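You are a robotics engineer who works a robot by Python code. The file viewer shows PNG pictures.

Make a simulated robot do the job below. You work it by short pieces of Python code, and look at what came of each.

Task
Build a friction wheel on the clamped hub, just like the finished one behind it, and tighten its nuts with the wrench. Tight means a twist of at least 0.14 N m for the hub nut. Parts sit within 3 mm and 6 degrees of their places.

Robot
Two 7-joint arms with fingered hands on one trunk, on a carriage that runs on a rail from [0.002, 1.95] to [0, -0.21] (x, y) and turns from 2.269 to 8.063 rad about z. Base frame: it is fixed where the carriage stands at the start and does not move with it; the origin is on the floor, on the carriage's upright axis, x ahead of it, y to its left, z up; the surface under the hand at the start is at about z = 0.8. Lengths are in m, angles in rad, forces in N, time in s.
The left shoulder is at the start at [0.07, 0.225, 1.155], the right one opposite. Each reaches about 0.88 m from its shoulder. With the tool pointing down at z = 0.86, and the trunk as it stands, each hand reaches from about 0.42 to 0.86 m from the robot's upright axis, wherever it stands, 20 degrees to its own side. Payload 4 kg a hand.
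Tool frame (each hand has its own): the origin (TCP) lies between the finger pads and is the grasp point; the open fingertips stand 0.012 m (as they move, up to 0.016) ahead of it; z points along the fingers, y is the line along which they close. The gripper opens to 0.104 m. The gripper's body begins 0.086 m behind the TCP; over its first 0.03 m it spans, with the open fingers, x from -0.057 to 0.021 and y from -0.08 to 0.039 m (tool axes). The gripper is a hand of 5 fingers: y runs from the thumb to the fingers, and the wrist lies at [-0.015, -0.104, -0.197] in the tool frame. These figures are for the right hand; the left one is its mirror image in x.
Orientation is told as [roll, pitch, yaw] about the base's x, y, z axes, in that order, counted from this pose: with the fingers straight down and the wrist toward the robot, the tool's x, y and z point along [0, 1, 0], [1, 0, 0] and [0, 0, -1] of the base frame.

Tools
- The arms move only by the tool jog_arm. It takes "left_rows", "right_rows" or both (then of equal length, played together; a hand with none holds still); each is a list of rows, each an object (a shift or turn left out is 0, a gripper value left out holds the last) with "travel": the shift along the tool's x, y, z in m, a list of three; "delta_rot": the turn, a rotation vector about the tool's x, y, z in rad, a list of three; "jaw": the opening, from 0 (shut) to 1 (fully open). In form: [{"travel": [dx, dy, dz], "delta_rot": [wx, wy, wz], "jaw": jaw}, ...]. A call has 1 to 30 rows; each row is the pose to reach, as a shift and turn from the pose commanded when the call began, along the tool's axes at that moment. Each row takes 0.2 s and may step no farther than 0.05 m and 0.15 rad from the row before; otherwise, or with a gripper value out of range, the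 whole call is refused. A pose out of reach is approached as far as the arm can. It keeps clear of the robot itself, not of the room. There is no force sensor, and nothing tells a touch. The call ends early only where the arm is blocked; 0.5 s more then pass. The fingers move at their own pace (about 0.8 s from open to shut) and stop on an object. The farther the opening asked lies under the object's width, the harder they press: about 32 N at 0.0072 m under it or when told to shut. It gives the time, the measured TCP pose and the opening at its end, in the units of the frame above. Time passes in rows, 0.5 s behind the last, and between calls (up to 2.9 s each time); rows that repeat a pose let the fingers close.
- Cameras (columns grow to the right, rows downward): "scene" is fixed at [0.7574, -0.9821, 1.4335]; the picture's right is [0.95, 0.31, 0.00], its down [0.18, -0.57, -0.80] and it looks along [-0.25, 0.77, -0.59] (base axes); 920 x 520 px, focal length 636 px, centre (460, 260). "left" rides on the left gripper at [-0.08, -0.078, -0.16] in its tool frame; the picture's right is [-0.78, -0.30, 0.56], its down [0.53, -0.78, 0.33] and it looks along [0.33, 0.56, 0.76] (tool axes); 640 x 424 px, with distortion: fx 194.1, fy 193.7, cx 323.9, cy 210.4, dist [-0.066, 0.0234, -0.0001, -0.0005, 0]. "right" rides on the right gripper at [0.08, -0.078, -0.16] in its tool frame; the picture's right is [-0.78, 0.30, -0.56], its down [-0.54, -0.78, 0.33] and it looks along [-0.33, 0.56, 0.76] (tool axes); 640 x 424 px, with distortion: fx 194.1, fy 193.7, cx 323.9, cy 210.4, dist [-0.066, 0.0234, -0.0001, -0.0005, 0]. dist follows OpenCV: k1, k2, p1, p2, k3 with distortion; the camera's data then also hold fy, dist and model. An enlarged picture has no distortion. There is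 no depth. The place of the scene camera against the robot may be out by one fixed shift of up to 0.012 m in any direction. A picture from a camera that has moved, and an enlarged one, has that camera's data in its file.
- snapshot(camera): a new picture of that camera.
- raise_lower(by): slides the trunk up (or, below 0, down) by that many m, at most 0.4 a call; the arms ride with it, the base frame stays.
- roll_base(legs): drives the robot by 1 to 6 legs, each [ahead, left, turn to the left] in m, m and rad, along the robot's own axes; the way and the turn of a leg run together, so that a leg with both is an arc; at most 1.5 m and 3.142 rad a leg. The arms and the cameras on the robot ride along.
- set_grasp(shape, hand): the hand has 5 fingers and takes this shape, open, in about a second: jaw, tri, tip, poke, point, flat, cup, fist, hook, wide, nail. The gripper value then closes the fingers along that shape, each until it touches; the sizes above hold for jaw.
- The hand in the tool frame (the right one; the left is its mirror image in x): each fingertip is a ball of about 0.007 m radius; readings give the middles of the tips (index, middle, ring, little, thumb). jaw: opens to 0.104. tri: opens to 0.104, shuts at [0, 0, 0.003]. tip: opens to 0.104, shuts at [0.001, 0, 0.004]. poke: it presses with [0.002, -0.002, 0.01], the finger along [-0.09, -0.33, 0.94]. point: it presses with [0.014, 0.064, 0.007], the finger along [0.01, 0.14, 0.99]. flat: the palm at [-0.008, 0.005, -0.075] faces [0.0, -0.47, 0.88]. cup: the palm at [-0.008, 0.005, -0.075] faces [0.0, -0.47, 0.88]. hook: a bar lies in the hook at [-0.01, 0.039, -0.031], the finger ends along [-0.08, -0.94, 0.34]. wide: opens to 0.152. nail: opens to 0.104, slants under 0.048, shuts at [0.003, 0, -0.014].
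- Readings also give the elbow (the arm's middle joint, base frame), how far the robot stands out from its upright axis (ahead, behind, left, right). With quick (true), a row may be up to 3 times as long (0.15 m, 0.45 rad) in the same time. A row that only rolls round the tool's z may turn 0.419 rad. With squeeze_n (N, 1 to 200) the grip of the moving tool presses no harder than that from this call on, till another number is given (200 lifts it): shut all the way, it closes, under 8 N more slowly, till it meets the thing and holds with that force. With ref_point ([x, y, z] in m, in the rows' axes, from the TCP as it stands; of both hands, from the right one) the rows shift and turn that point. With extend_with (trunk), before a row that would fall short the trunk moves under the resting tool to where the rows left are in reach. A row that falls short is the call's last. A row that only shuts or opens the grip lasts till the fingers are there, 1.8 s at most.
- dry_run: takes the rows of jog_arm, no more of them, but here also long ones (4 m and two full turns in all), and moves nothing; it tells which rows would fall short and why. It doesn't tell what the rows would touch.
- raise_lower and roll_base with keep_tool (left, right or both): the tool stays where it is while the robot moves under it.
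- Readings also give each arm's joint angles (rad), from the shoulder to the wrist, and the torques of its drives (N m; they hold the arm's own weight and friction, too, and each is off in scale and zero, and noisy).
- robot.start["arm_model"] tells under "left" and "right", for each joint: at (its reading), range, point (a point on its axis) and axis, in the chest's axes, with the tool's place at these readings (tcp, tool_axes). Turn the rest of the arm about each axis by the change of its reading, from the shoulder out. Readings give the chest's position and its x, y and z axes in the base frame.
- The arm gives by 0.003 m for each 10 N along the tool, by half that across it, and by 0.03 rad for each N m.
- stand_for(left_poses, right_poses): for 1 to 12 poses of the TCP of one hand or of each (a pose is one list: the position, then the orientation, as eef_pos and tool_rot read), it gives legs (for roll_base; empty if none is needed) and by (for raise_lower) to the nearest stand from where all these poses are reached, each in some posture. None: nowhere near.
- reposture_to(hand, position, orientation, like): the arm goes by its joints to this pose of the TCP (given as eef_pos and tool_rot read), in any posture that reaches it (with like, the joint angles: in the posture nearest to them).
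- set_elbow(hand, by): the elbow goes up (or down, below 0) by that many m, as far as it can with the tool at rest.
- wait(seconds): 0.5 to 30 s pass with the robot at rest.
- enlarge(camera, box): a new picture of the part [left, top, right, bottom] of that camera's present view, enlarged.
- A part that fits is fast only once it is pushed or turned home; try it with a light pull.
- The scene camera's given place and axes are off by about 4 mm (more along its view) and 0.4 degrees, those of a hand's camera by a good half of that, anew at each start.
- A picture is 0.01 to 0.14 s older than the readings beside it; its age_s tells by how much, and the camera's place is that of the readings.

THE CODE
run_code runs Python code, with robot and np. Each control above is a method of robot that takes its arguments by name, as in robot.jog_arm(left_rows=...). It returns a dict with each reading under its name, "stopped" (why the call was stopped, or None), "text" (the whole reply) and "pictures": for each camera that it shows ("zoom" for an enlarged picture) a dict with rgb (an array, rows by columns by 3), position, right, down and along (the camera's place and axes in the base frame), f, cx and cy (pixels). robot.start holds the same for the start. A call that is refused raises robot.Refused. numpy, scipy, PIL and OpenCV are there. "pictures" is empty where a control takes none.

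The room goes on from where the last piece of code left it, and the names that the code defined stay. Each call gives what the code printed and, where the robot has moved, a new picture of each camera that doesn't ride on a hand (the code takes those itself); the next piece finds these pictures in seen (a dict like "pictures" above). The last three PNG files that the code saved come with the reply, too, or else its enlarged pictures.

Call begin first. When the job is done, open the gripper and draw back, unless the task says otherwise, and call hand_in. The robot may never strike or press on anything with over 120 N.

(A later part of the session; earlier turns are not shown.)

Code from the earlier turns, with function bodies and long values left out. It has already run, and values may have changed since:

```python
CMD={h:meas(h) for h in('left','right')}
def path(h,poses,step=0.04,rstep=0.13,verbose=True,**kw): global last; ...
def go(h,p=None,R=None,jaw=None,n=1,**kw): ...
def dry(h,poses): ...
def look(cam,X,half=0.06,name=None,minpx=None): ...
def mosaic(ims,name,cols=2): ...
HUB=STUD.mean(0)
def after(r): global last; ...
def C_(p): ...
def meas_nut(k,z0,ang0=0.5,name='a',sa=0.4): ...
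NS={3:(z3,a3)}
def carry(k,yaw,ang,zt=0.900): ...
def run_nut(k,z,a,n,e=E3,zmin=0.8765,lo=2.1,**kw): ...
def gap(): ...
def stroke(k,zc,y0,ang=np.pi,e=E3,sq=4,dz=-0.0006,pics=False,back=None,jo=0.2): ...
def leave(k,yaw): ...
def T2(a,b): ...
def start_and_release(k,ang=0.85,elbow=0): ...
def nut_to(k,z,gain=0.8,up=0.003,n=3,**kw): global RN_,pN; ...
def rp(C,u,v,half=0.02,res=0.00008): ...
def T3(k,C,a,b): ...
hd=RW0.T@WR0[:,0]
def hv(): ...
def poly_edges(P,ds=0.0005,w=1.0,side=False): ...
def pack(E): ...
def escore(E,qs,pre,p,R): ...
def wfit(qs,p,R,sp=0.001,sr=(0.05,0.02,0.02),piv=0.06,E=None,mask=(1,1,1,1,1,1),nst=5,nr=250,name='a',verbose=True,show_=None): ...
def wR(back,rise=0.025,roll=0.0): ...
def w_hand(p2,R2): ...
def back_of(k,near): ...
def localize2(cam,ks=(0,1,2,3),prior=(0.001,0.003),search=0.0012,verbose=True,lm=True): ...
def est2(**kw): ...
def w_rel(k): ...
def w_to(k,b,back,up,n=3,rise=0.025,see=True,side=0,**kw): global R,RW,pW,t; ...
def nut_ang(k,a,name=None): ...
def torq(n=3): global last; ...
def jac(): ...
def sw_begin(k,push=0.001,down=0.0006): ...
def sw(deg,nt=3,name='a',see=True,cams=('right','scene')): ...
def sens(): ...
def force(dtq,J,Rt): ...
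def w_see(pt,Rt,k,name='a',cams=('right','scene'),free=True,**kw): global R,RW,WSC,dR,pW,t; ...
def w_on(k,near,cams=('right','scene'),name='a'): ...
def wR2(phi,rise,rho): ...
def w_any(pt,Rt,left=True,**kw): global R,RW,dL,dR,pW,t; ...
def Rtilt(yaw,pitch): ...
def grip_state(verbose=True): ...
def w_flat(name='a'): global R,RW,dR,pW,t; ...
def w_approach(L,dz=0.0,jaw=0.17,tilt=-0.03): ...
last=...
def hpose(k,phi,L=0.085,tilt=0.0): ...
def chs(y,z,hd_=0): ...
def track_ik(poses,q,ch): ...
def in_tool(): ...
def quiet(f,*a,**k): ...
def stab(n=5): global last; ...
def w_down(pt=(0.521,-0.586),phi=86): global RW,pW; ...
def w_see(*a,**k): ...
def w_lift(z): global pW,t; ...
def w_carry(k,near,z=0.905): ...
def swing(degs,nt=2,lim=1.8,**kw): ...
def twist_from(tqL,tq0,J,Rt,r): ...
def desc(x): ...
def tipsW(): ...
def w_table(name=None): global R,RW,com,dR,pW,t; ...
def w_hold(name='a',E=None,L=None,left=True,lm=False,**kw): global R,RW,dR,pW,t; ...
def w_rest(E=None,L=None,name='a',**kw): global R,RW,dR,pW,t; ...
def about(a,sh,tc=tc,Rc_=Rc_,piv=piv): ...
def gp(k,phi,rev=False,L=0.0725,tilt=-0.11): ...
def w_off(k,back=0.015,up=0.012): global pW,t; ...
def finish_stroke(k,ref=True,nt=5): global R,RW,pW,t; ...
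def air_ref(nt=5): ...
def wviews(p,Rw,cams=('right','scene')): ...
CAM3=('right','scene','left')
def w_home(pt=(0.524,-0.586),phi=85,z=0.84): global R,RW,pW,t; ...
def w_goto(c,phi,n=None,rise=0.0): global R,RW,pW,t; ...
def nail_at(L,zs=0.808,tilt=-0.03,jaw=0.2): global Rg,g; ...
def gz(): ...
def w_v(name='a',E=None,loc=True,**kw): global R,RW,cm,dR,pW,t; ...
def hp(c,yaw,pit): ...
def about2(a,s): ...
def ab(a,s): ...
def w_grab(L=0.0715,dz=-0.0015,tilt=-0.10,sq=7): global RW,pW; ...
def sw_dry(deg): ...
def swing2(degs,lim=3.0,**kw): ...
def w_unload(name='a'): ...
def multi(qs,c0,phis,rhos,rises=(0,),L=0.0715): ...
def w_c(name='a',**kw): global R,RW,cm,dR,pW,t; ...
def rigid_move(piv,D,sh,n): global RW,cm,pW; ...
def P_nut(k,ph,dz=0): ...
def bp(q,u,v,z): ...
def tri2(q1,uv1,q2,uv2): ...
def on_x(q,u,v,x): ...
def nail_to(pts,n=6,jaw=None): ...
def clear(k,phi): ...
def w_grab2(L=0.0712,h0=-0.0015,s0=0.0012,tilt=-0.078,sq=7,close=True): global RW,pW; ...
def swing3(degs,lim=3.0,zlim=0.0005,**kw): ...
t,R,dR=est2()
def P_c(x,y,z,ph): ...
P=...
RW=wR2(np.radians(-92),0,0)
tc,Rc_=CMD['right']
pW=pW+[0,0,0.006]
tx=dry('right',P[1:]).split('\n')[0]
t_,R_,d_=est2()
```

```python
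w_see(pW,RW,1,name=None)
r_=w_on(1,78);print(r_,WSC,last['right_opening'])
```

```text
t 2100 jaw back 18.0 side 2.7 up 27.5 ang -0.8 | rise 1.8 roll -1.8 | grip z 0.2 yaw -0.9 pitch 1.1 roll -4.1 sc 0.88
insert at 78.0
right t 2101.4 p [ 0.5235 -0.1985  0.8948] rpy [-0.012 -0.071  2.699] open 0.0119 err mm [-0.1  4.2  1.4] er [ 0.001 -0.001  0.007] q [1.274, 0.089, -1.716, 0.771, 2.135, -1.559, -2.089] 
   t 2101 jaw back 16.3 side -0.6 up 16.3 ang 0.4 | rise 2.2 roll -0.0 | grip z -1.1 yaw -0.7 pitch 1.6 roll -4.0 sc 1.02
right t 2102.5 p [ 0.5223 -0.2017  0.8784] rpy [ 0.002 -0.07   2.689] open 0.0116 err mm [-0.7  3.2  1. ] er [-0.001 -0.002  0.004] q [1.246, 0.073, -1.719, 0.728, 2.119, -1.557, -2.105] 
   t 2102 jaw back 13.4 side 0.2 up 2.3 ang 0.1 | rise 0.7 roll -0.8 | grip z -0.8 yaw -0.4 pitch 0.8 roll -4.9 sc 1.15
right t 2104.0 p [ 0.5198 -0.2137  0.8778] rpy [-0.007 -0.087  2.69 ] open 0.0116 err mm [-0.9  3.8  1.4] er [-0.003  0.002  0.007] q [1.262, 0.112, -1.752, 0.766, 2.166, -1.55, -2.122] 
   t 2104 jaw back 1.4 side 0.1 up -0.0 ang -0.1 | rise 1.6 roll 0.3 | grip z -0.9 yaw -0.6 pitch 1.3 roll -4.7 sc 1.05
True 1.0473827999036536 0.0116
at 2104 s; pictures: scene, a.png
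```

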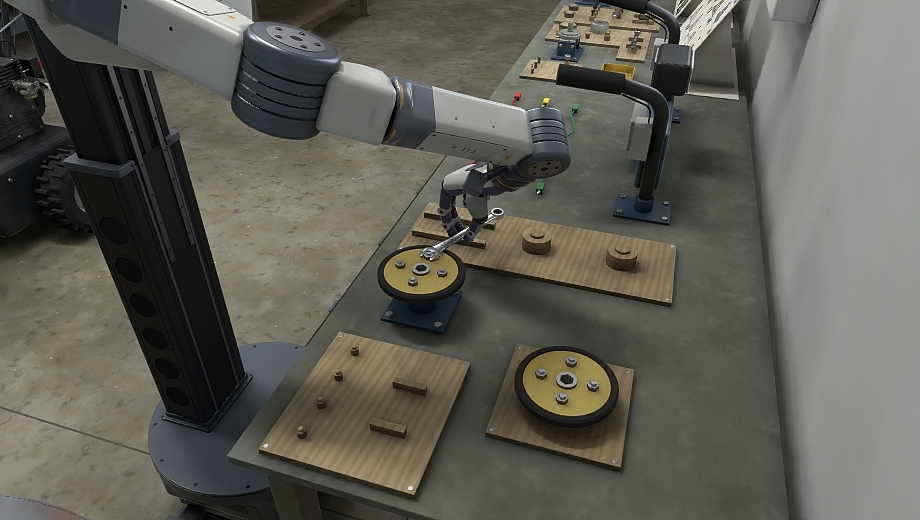

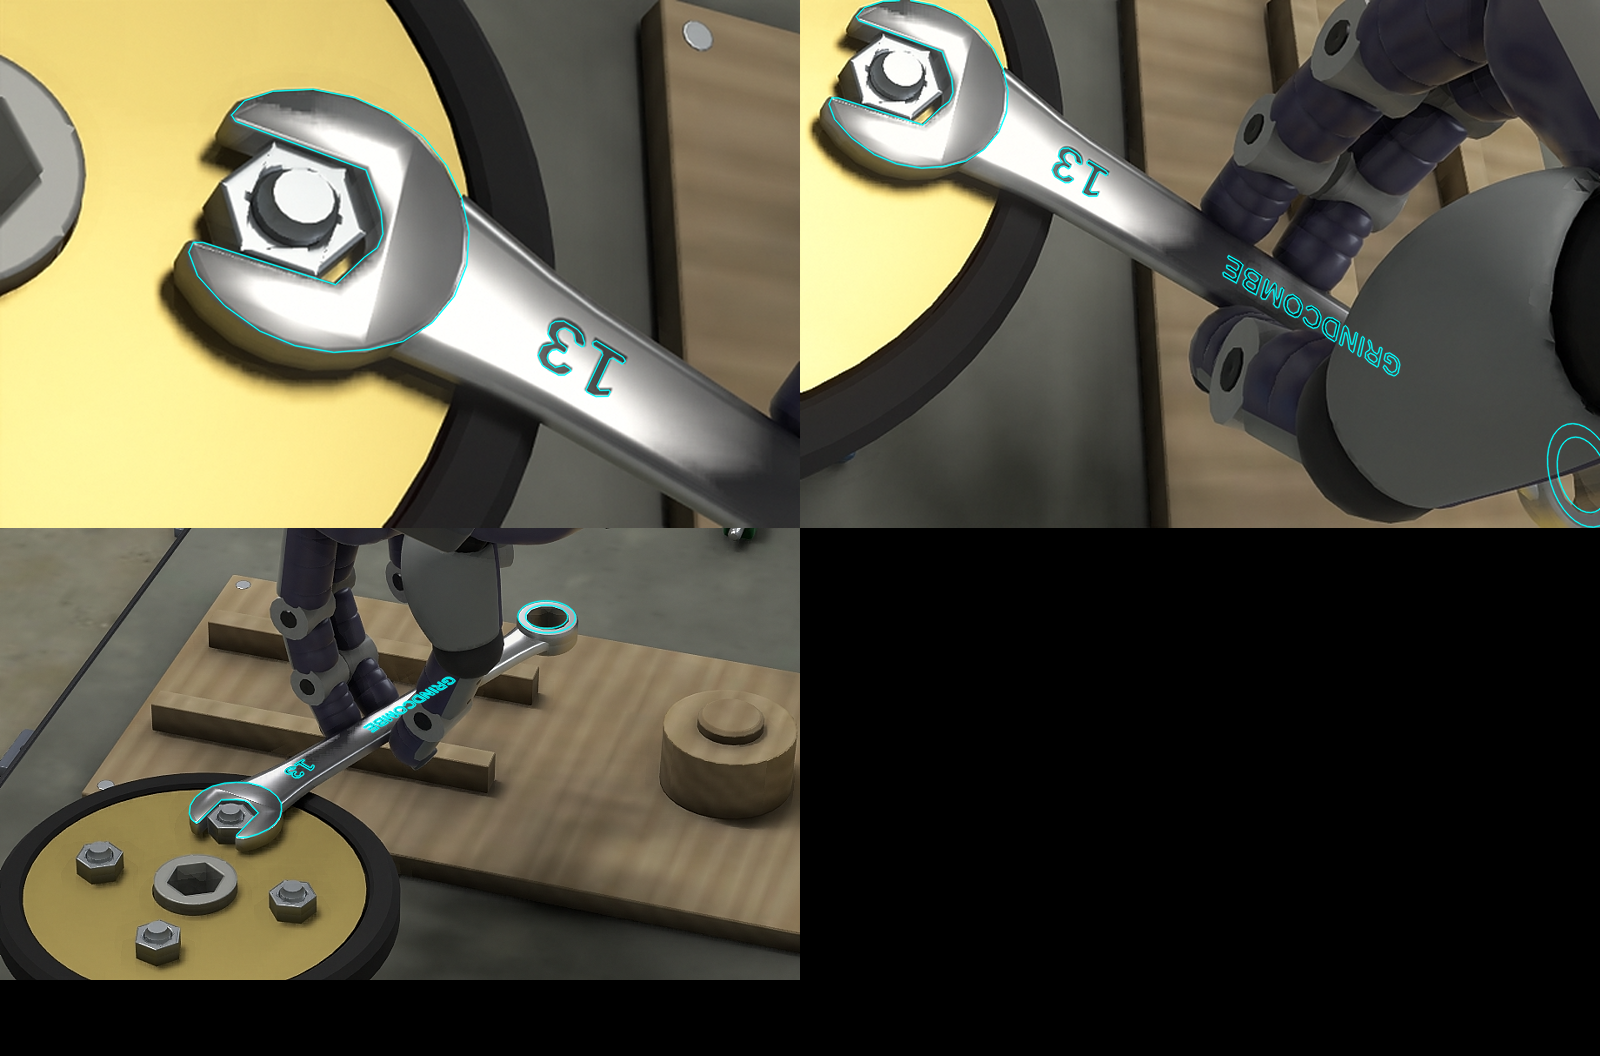

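```python
sw_begin(1,push=0.0014,down=0.0)
if sw_dry(32): swing3([7,14,21],lim=2.8)
gz()
```

```text
32 every row is in reach
   t 2106 jaw back 0.8 side 0.1 up -0.4 ang -5.1 | rise 1.5 roll -0.4 | grip z -0.8 yaw 1.5 pitch 0.8 roll -5.4 sc 1.07
== cmd 7.0 hand 7.2 wrench 5.0 nut 4.0 tq [19.3   1.38  5.95 -1.2   0.31 -0.53  0.08] sd [0.09 0.03 0.16 0.03 0.05 0.02 0.03] tips [ 13.5  13.2 -10.5] lag mm 1.6
   t 2109 jaw back 1.0 side -0.1 up -0.5 ang -11.8 | rise 1.7 roll -0.0 | grip z 0.4 yaw 2.1 pitch 0.9 roll -5.2 sc 1.08
== cmd 14.0 hand 14.5 wrench 11.7 nut 10.6 tq [19.51  1.59  6.31 -1.36  0.26 -0.48  0.03] sd [0.13 0.04 0.04 0.2  0.   0.04 0.03] tips [ 13.5  13.2 -10.5] lag mm 1.4
   t 2111 jaw back 0.9 side -0.1 up -0.6 ang -18.8 | rise 1.5 roll -0.5 | grip z -0.6 yaw 1.6 pitch 1.1 roll -5.2 sc 1.11
== cmd 21.0 hand 21.1 wrench 18.8 nut 17.1 tq [19.97  2.56  6.38 -1.38  0.24 -0.32  0.07] sd [0.2  0.04 0.06 0.15 0.02 0.03 0.03] tips [ 13.8  12.6 -10.5] lag mm 2.2
   t 2111 grip z -0.6 yaw 1.6 pitch 1.1 roll -5.2 tips [[62.3, 14.8, -0.6], [78.8, 13.1, -0.7], [69.6, -9.8, -1.1]]
at 2111 s; pictures: scene, a.png
```

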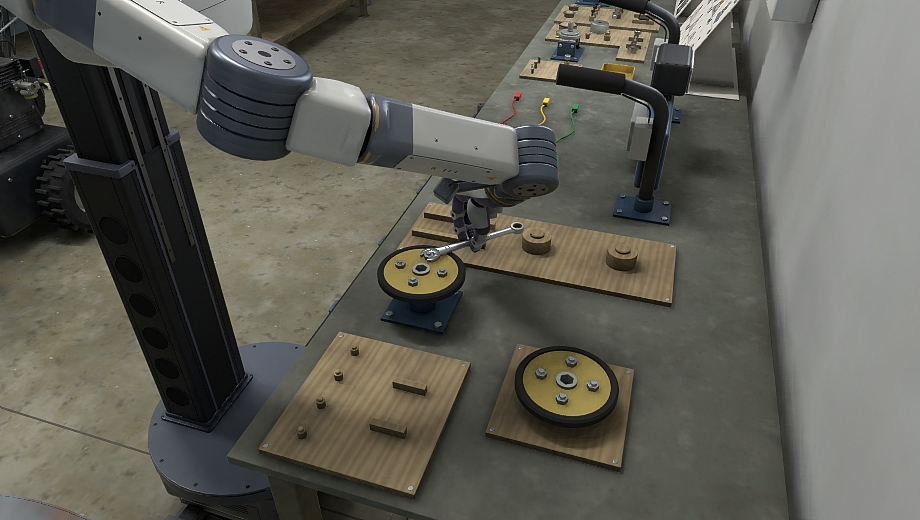

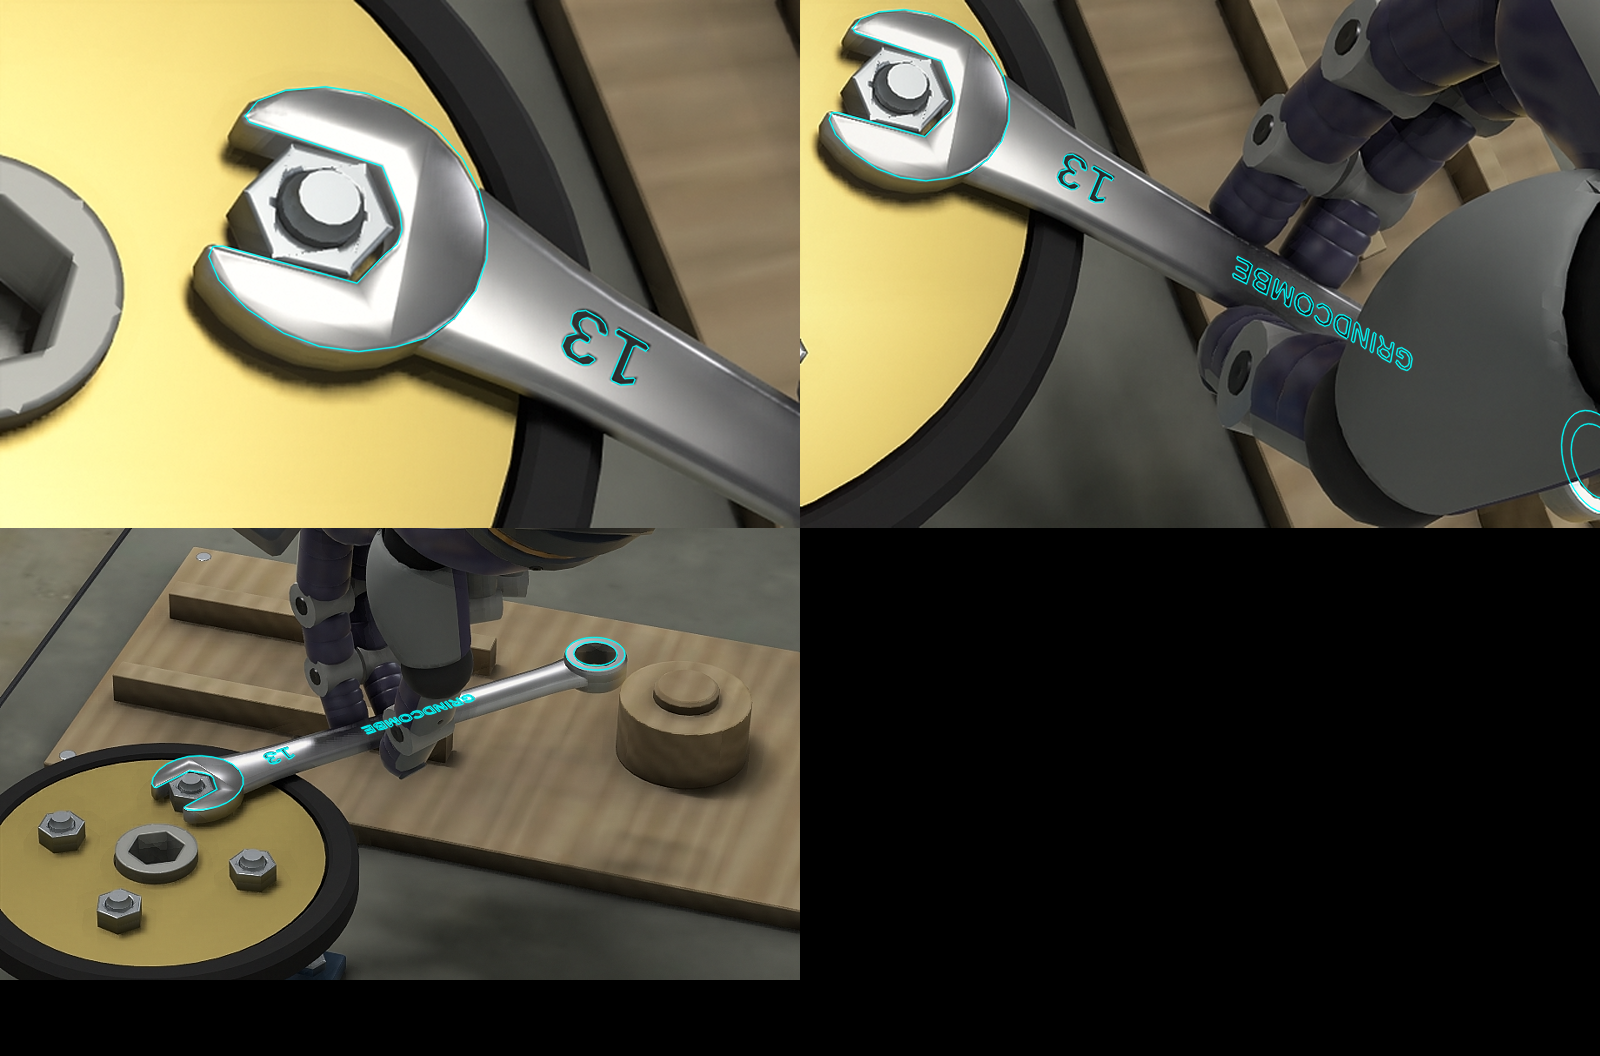

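```python
swing3([28],lim=3.0,zlim=0.001)
res1=finish_stroke(1,ref=True,nt=5);print(res1,WSC);gz()
```

```text
t 2113 jaw back 1.1 side 0.0 up -0.8 ang -25.8 | rise 2.0 roll 0.7 | grip z -0.4 yaw 2.1 pitch 1.3 roll -4.5 sc 0.98
== cmd 28.0 hand 28.4 wrench 25.7 nut 23.9 tq [19.16  2.58  6.86 -1.28  0.3  -0.42  0.06] sd [0.15 0.38 0.07 0.09 0.06 0.05 0.04] tips [ 13.8  12.8 -10.5] lag mm 2.5
loaded [19.42  2.78  6.69 -1.37  0.27 -0.35  0.06]
   jaw ahead of nut 1.9, wrench lag 2.3
   t 2117 jaw back 1.0 side 0.3 up -0.9 ang -24.9 | rise 2.5 roll -0.4 | grip z -1.1 yaw -0.9 pitch 2.0 roll -5.5 sc 1.08
== cmd 23.9 hand 24.5 wrench 24.8 nut 23.4 tq [18.62  0.36  7.32 -0.5   0.7  -0.29 -0.02] sd [0. 0. 0. 0. 0. 0. 0.] tips [ 12.1  10.9 -13.4] lag mm -0.0
   jaw ahead of nut 1.5, wrench lag -1.0
   t 2118 jaw back 0.8 side -0.0 up -0.6 ang -23.7 | rise 2.4 roll 1.0 | grip z -1.0 yaw -1.7 pitch 1.9 roll -3.9 sc 1.06
== cmd 22.3 hand 22.6 wrench 23.7 nut 23.0 tq [18.02 -0.05  6.65 -0.3   0.95 -0.61  0.  ] sd [0. 0. 0. 0. 0. 0. 0.] tips [ 11.6  10.9 -13.2] lag mm -0.2
   jaw ahead of nut 0.7, wrench lag -1.4
   t 2119 jaw back 2.3 side 0.1 up -0.7 ang 0.1 | rise 2.1 roll 1.1 | grip z -0.9 yaw -1.0 pitch 1.7 roll -3.8 sc 1.13
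   t 2121 jaw back 15.3 side -1.9 up 9.5 ang 0.4 | rise 3.5 roll 4.9 | grip z -0.4 yaw -0.4 pitch 2.9 roll 0.1 sc 1.17
nut now 25.0, total 204
free   [18.81  0.19  7.58  0.36  1.   -0.21  0.03]
   t 2127 jaw back 0.1 side 0.2 up 13.9 ang -5.6 | rise 3.0 roll 1.2 | grip z -0.1 yaw -0.7 pitch 2.5 roll -3.6 sc 1.12
force tool [ 1.31 -4.17 -0.6 ] twist 0.291 +- 0.009 N m resid [-0.05 -0.05 -0.25 -0.29  0.05  0.02  0.03]
0.29114447827290074 1.1188456789228391
   t 2127 grip z -0.1 yaw -0.7 pitch 2.5 roll -3.6 tips [[62.1, 13.9, 0.1], [80.1, 12.6, 0.5], [71.4, -10.7, -0.9]]
at 2127 s; pictures: scene, a.png
```

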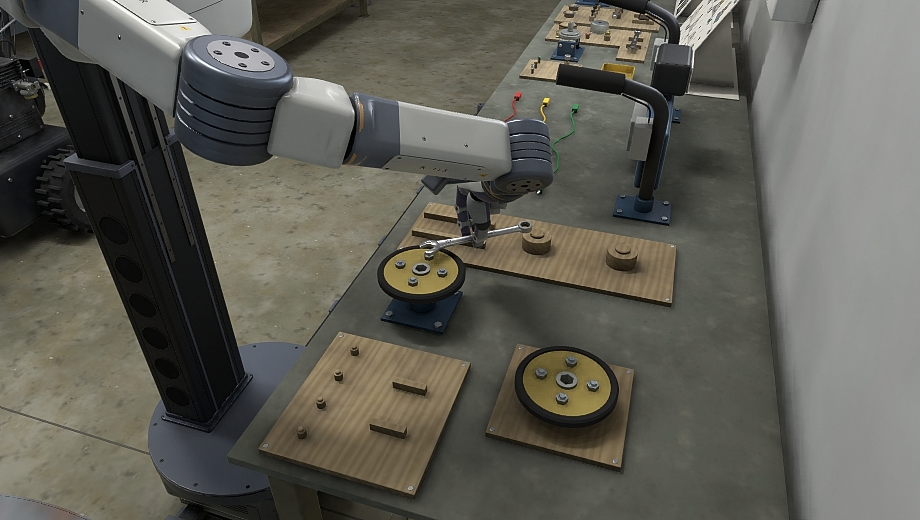

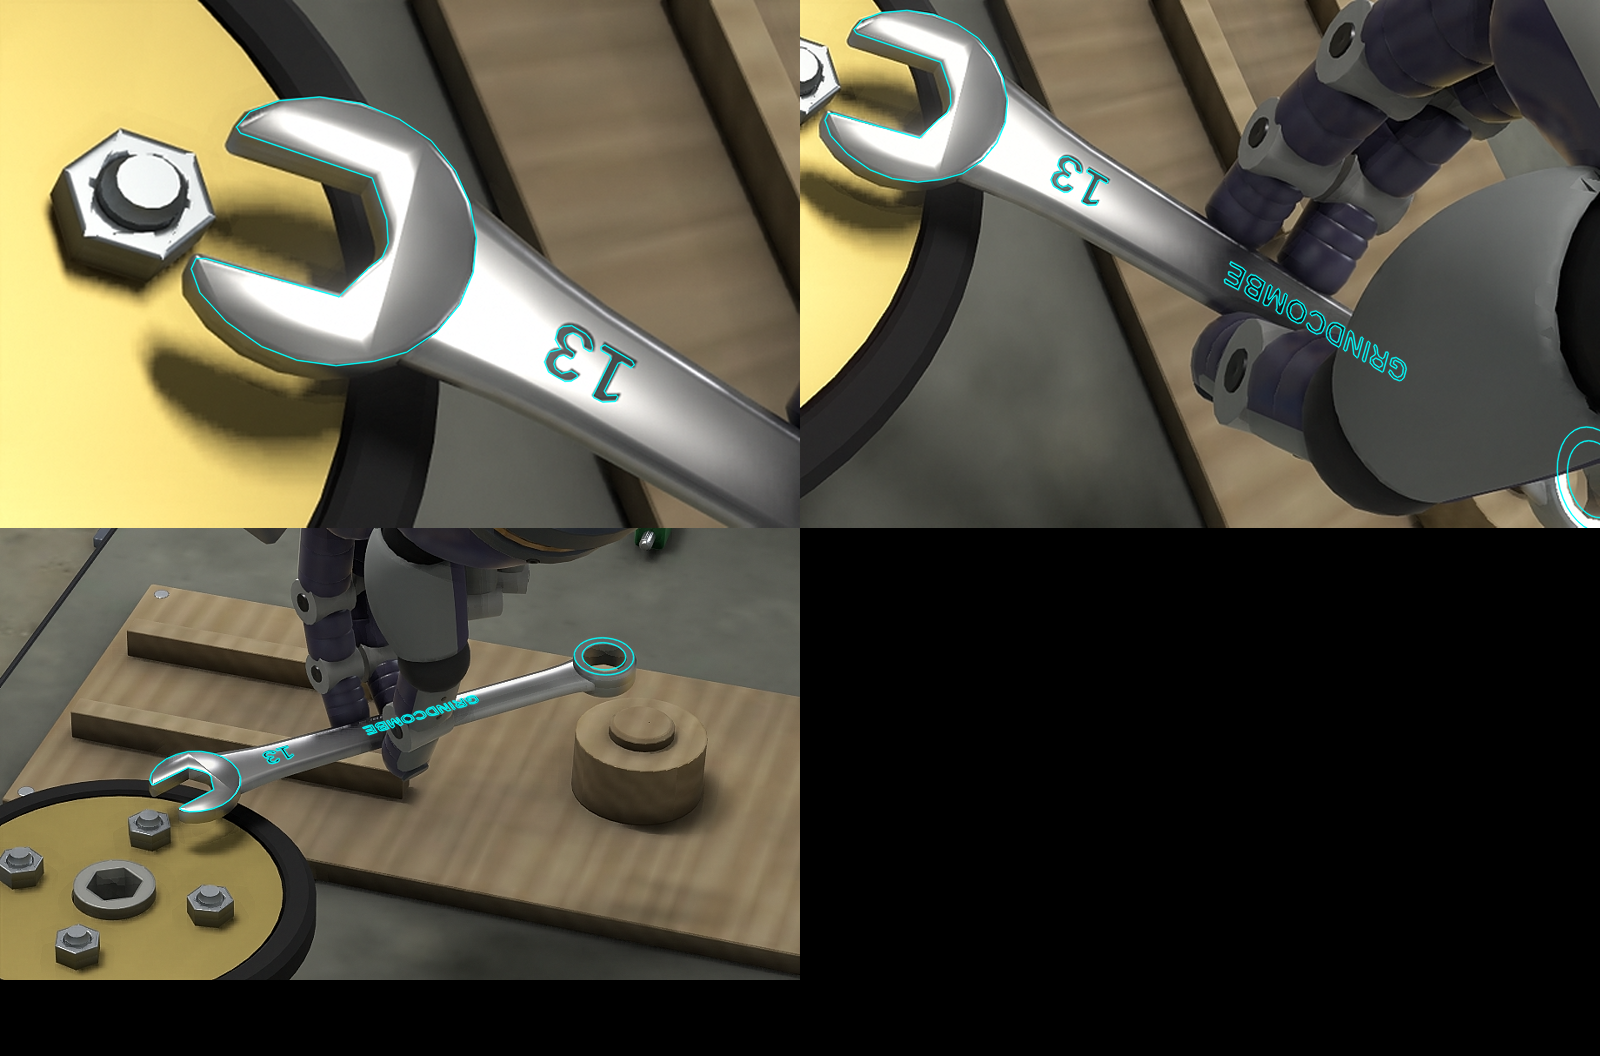

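```python
w_lift(0.900)
ok=w_goto((0.526,-0.513,0.900),87,n=18)
if ok:
    ok=w_lift(0.837);quiet(w_flat);gz();print(ok,pW,last['right_opening'])
```

```text
right t 2131.4 p [ 0.5256 -0.5149  0.9018] rpy [ 0.042 -0.067  3.106] open 0.012 err mm [0.  2.7 2.2] er [ 0.    -0.     0.004] q [1.37, 0.56, -1.899, 0.911, 1.934, -1.801, -2.761] 
   t 2132 grip z -1.1 yaw 0.6 pitch 0.6 roll -5.8 tips [[61.4, 13.4, -1.1], [80.6, 13.6, -1.4], [71.4, -10.8, -1.3]]
True [ 0.5241 -0.5858  0.8405] 0.012
at 2132 s; pictures: scene, a.png
```

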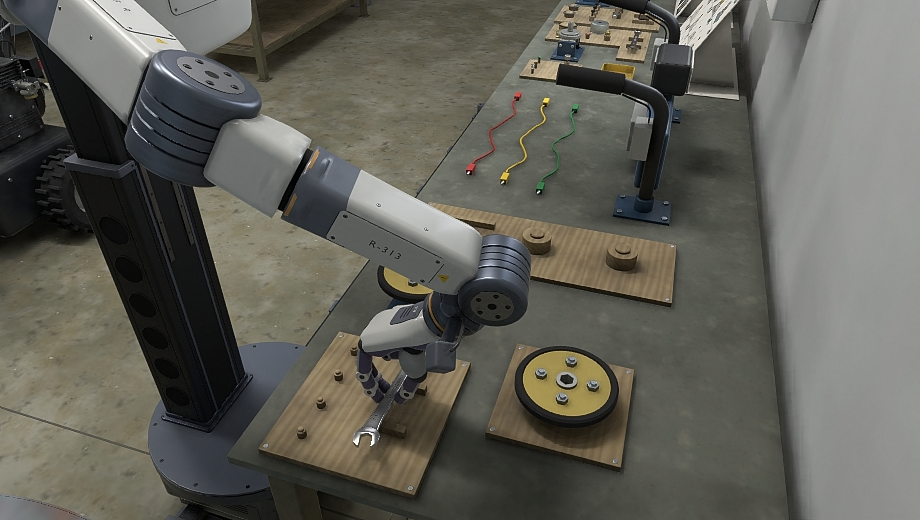

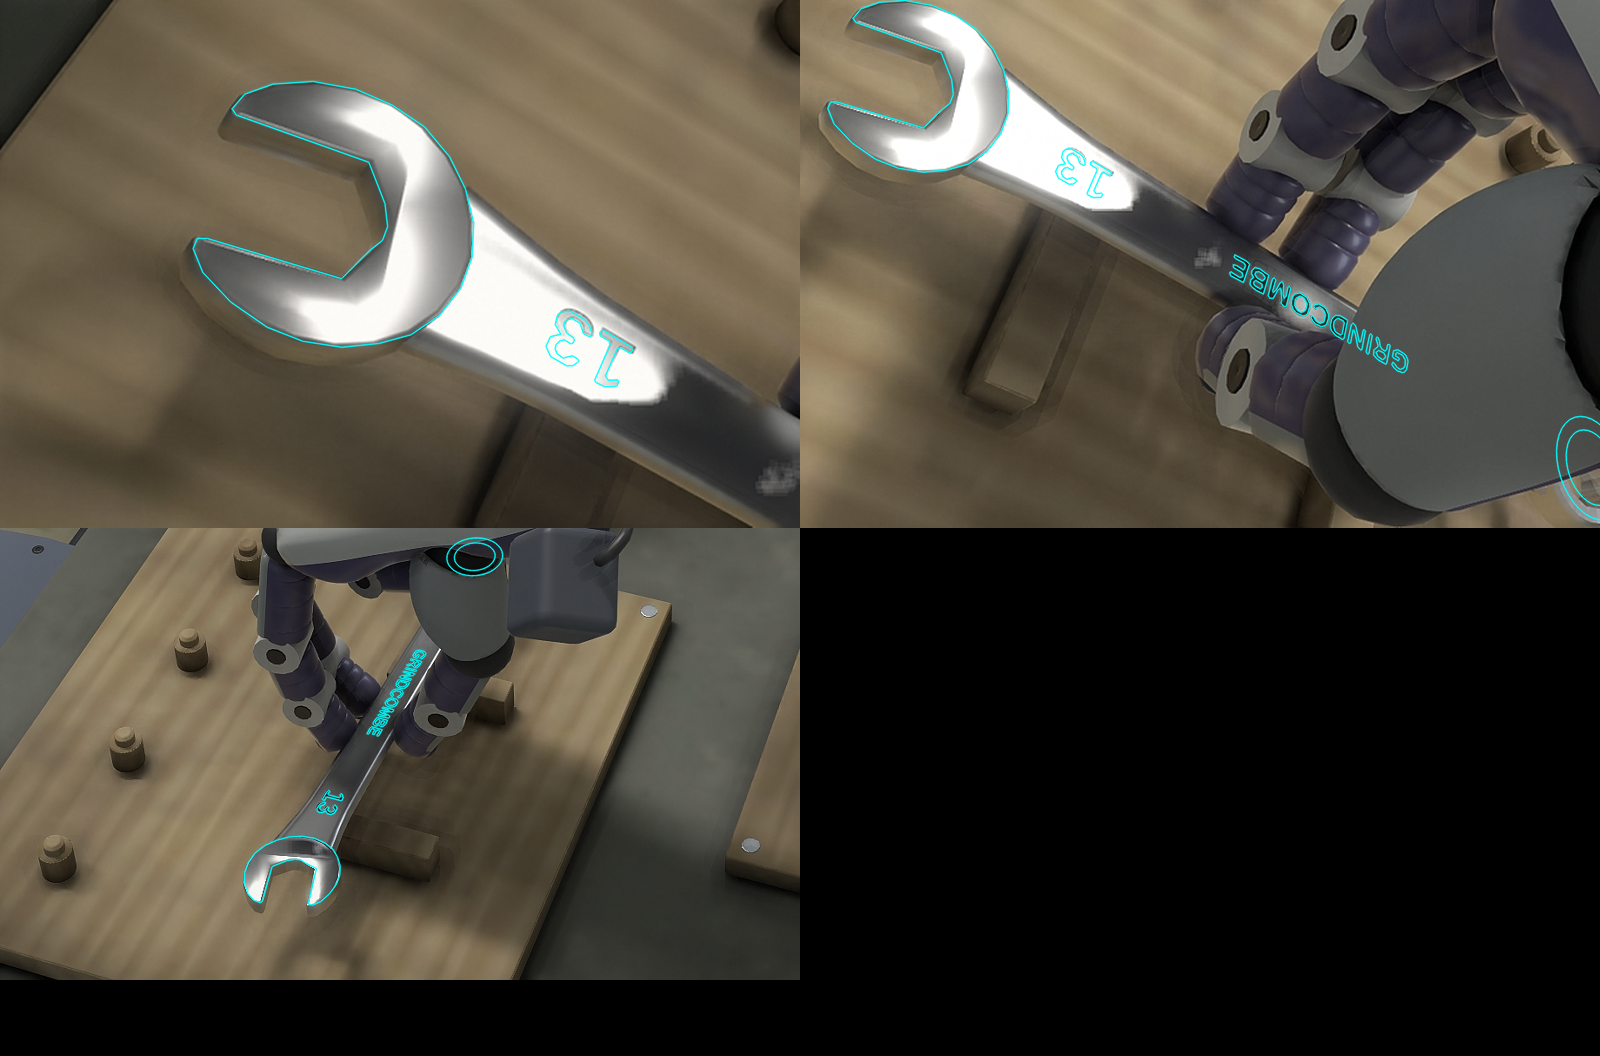

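```python
w_down(pt=(0.521,-0.586),phi=87);gz();print(pW,np.degrees(np.arctan2(*(RW@hd)[1::-1])))
```

```text
t 2135 grip z -1.9 yaw -0.0 pitch 0.9 roll -6.2 tips [[62.8, 20.1, -0.5], [80.9, 19.6, -1.1], [71.6, -15.9, -3.4]]
[ 0.5212 -0.5866  0.8256] 86.27151827477084
at 2135 s; pictures: scene, a.png
```

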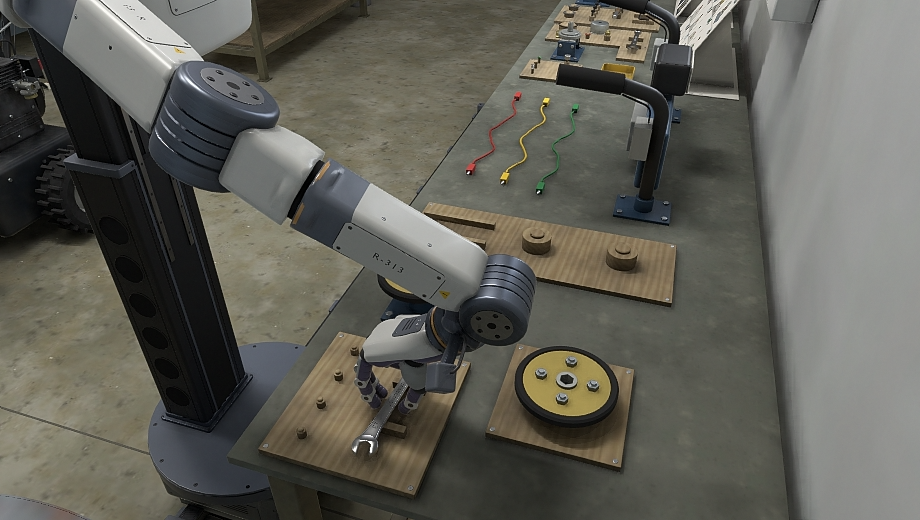

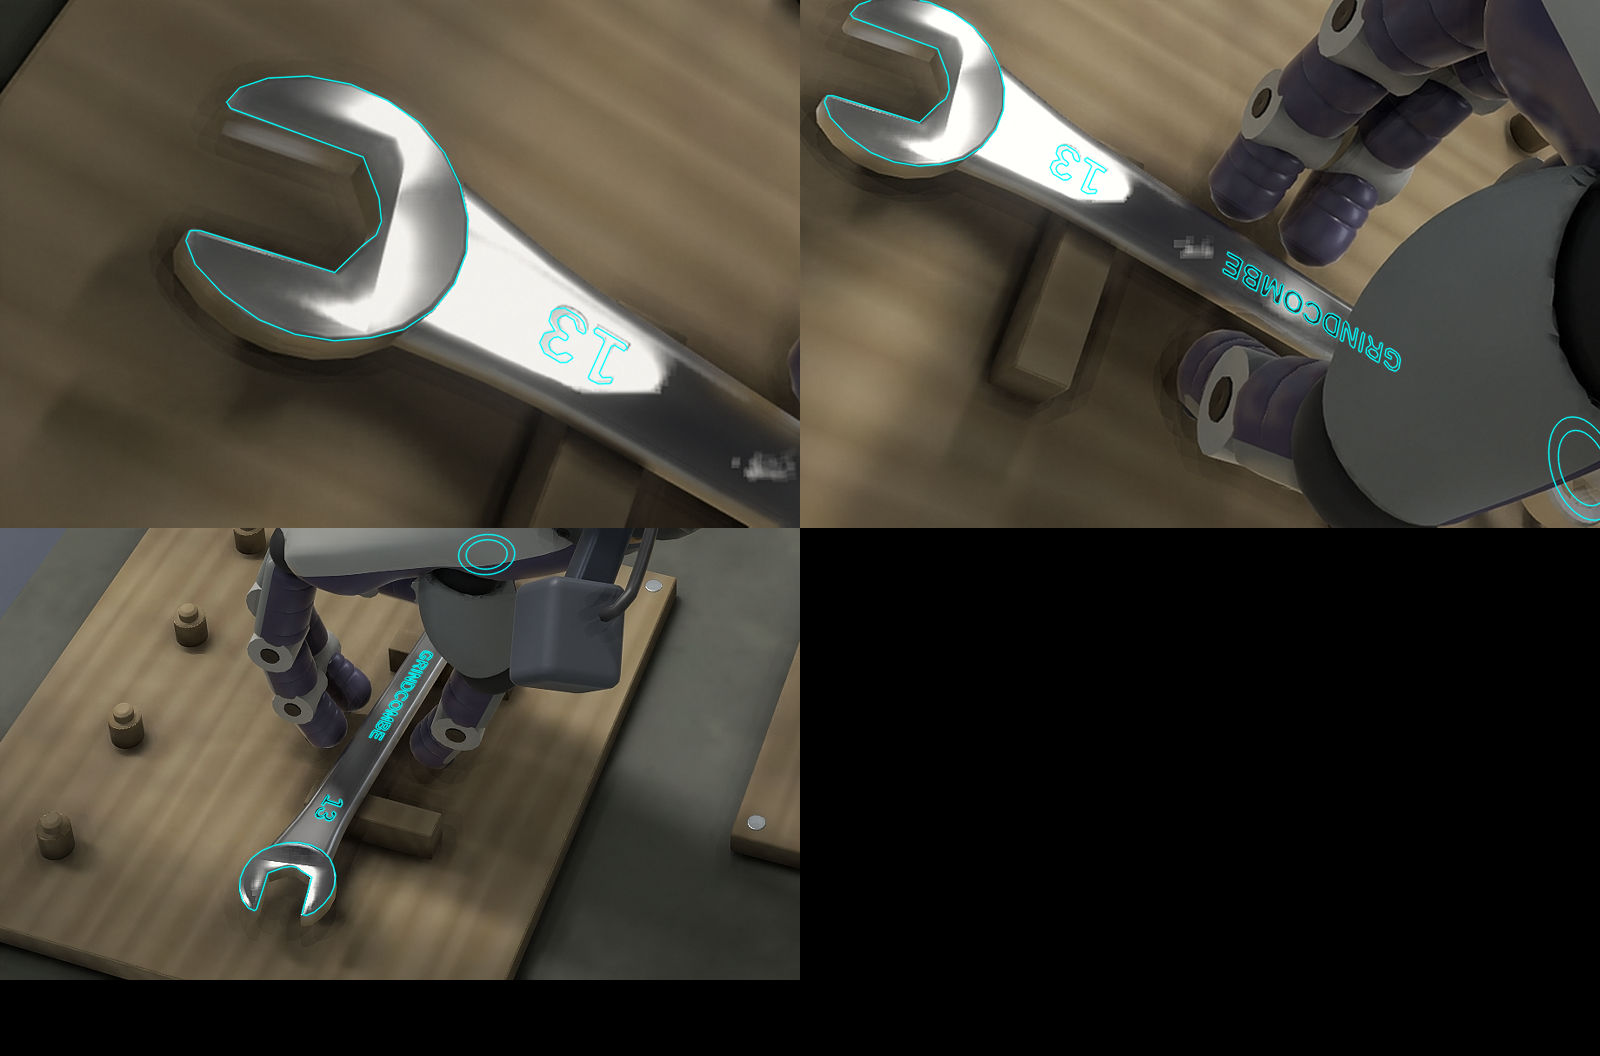

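```python
tc,Rc_=CMD['right']
P=[(tc,Rc_,0.27,1),(tc+[0,0,0.02],Rc_,None,3),(tc+[0,0,0.13],Rc_,None,5),(np.array([0.52,-0.52,0.98]),Rtilt(2.0,-0.05),None,9),(np.array([0.50,-0.53,1.0]),Rtilt(1.0,-0.05),None,9),(np.array([0.44,-0.56,1.04]),Rtilt(0.1,-0.05),None,9)]
tx=dry('right',[(p[0],p[1],None,1) for p in P[1:]]).split('\n')[0];print(tx)
if 'every row' in tx:
    path('right',P);go('right',jaw=1.0,n=2);go('left',jaw=1.0,n=2)
```

```text
every row is in reach
right t 2143.7 p [ 0.4396 -0.5573  1.0426] rpy [ 0.002 -0.053  0.105] open 0.0293 err mm [-0.4  2.7  2.6] er [ 0.002 -0.003  0.005] q [1.536, 1.667, -1.73, 2.29, 0.993, -0.85, 0.738] 
right t 2149.1 p [ 0.4395 -0.557   1.0424] rpy [ 0.002 -0.054  0.107] open 0.097 err mm [-0.5  3.   2.4] er [ 0.002 -0.004  0.007] q [1.536, 1.667, -1.73, 2.288, 0.995, -0.85, 0.737] 
left t 2150.5 p [0.4503 0.0937 1.2682] rpy [ 0.001 -0.005 -1.095] open 0.1026 err mm [ 0.3  3.7 -1.8] er [-0.004 -0.003  0.005] q [1.967, 1.279, -1.475, 1.878, 2.108, -1.389, -0.412]
at 2151 s; pictures: scene
```

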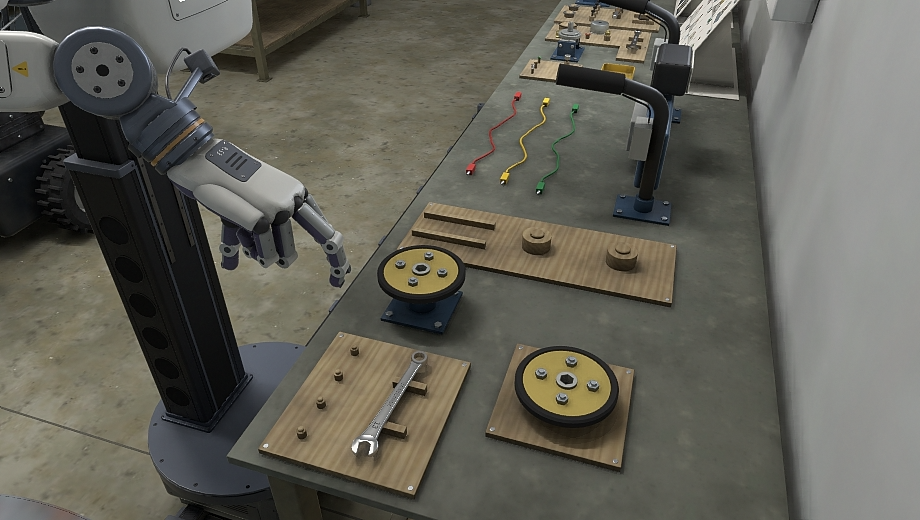

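```python
r=robot.wait(seconds=5);after(r)
for k in range(4):
    z,a=quiet(meas_nut,k,0.8749,NS[k][1],name=None,sa=0.1);print(k,'z %.5f ang %.1f (after its stroke %.1f)'%(z,np.degrees(a),np.degrees(NS[k][1])%60))
qa=C_(look('scene',np.r_[HUB[:2],0.86],0.05));qb=C_(look('scene',np.array([0.723,-0.432,0.85]),0.05))
qc=look('left',np.r_[HUB[:2],0.86],0.075);qd=look('left',np.array([0.723,-0.432,0.85]),0.075)
mosaic([qa,qb,qc,qd],'a')
s0=robot.start['pictures']['scene']['rgb'];s1=robot.snapshot(camera='scene')['pictures']['scene']['rgb']
mosaic([s0,s1],'b',cols=1)
```

```text
0 z 0.87490 ang 0.2 (after its stroke 59.4)
1 z 0.87482 ang 27.4 (after its stroke 25.0)
2 z 0.87494 ang 39.0 (after its stroke 38.6)
3 z 0.87492 ang 16.2 (after its stroke 16.1)
at 2161 s; pictures: scene, a.png, b.png
```

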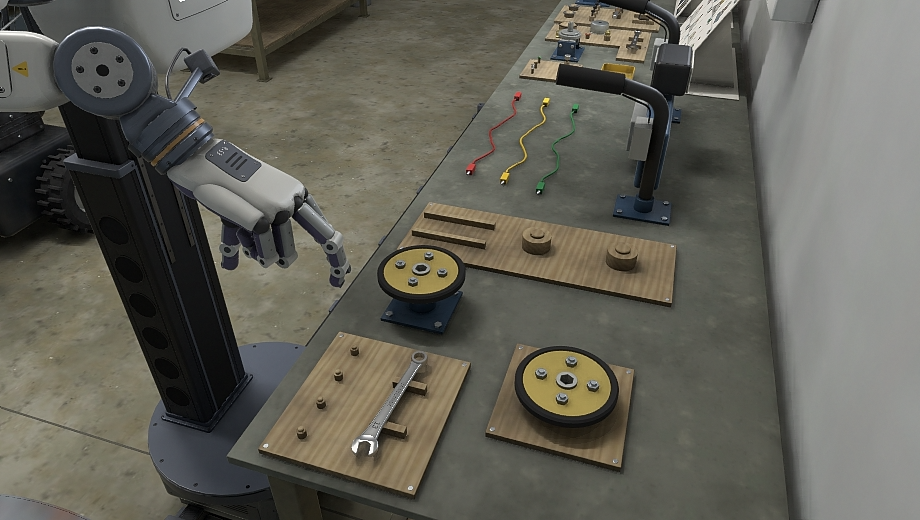

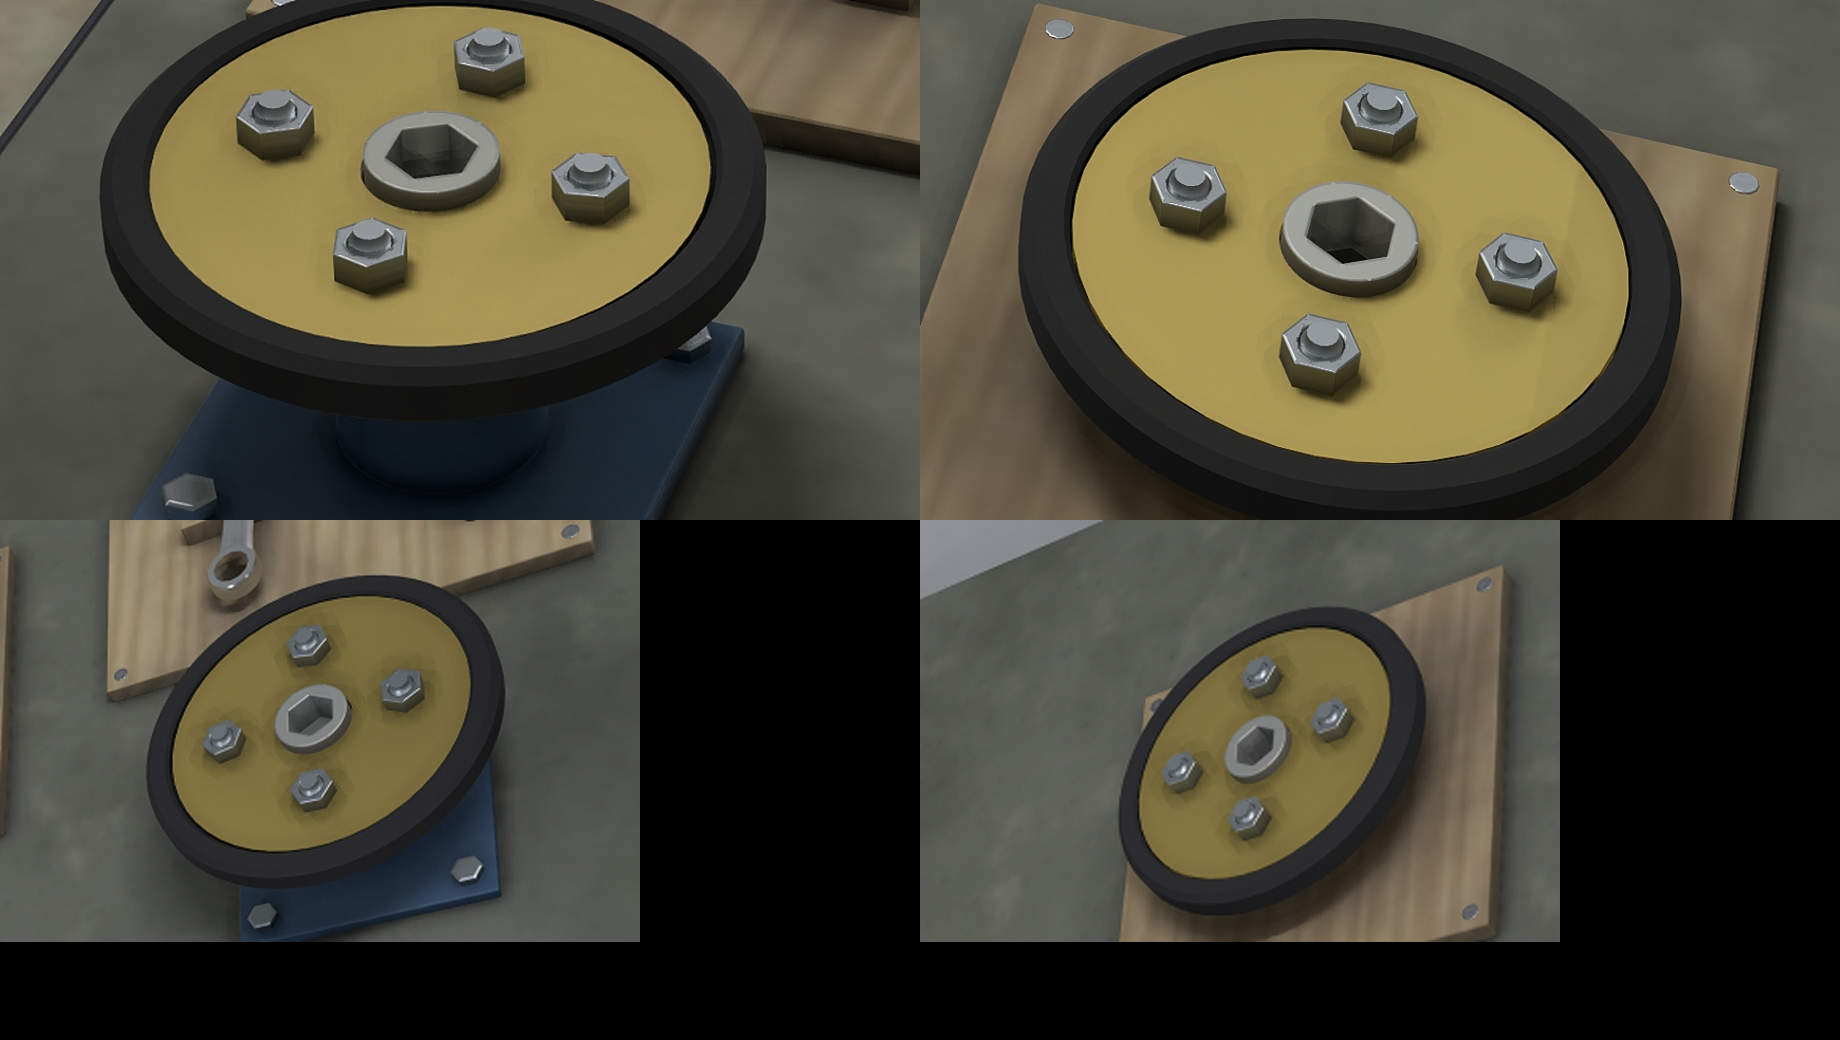

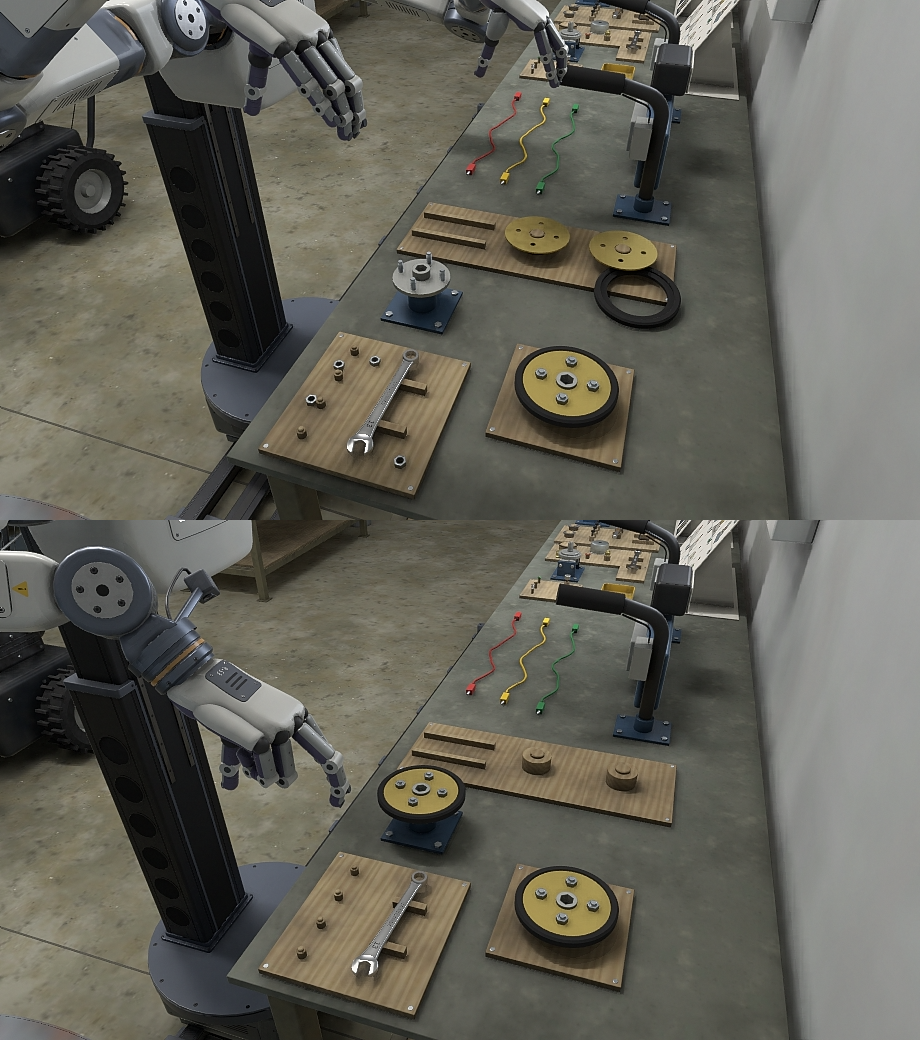

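Request:
hand_in()

```text
Handed in.
```

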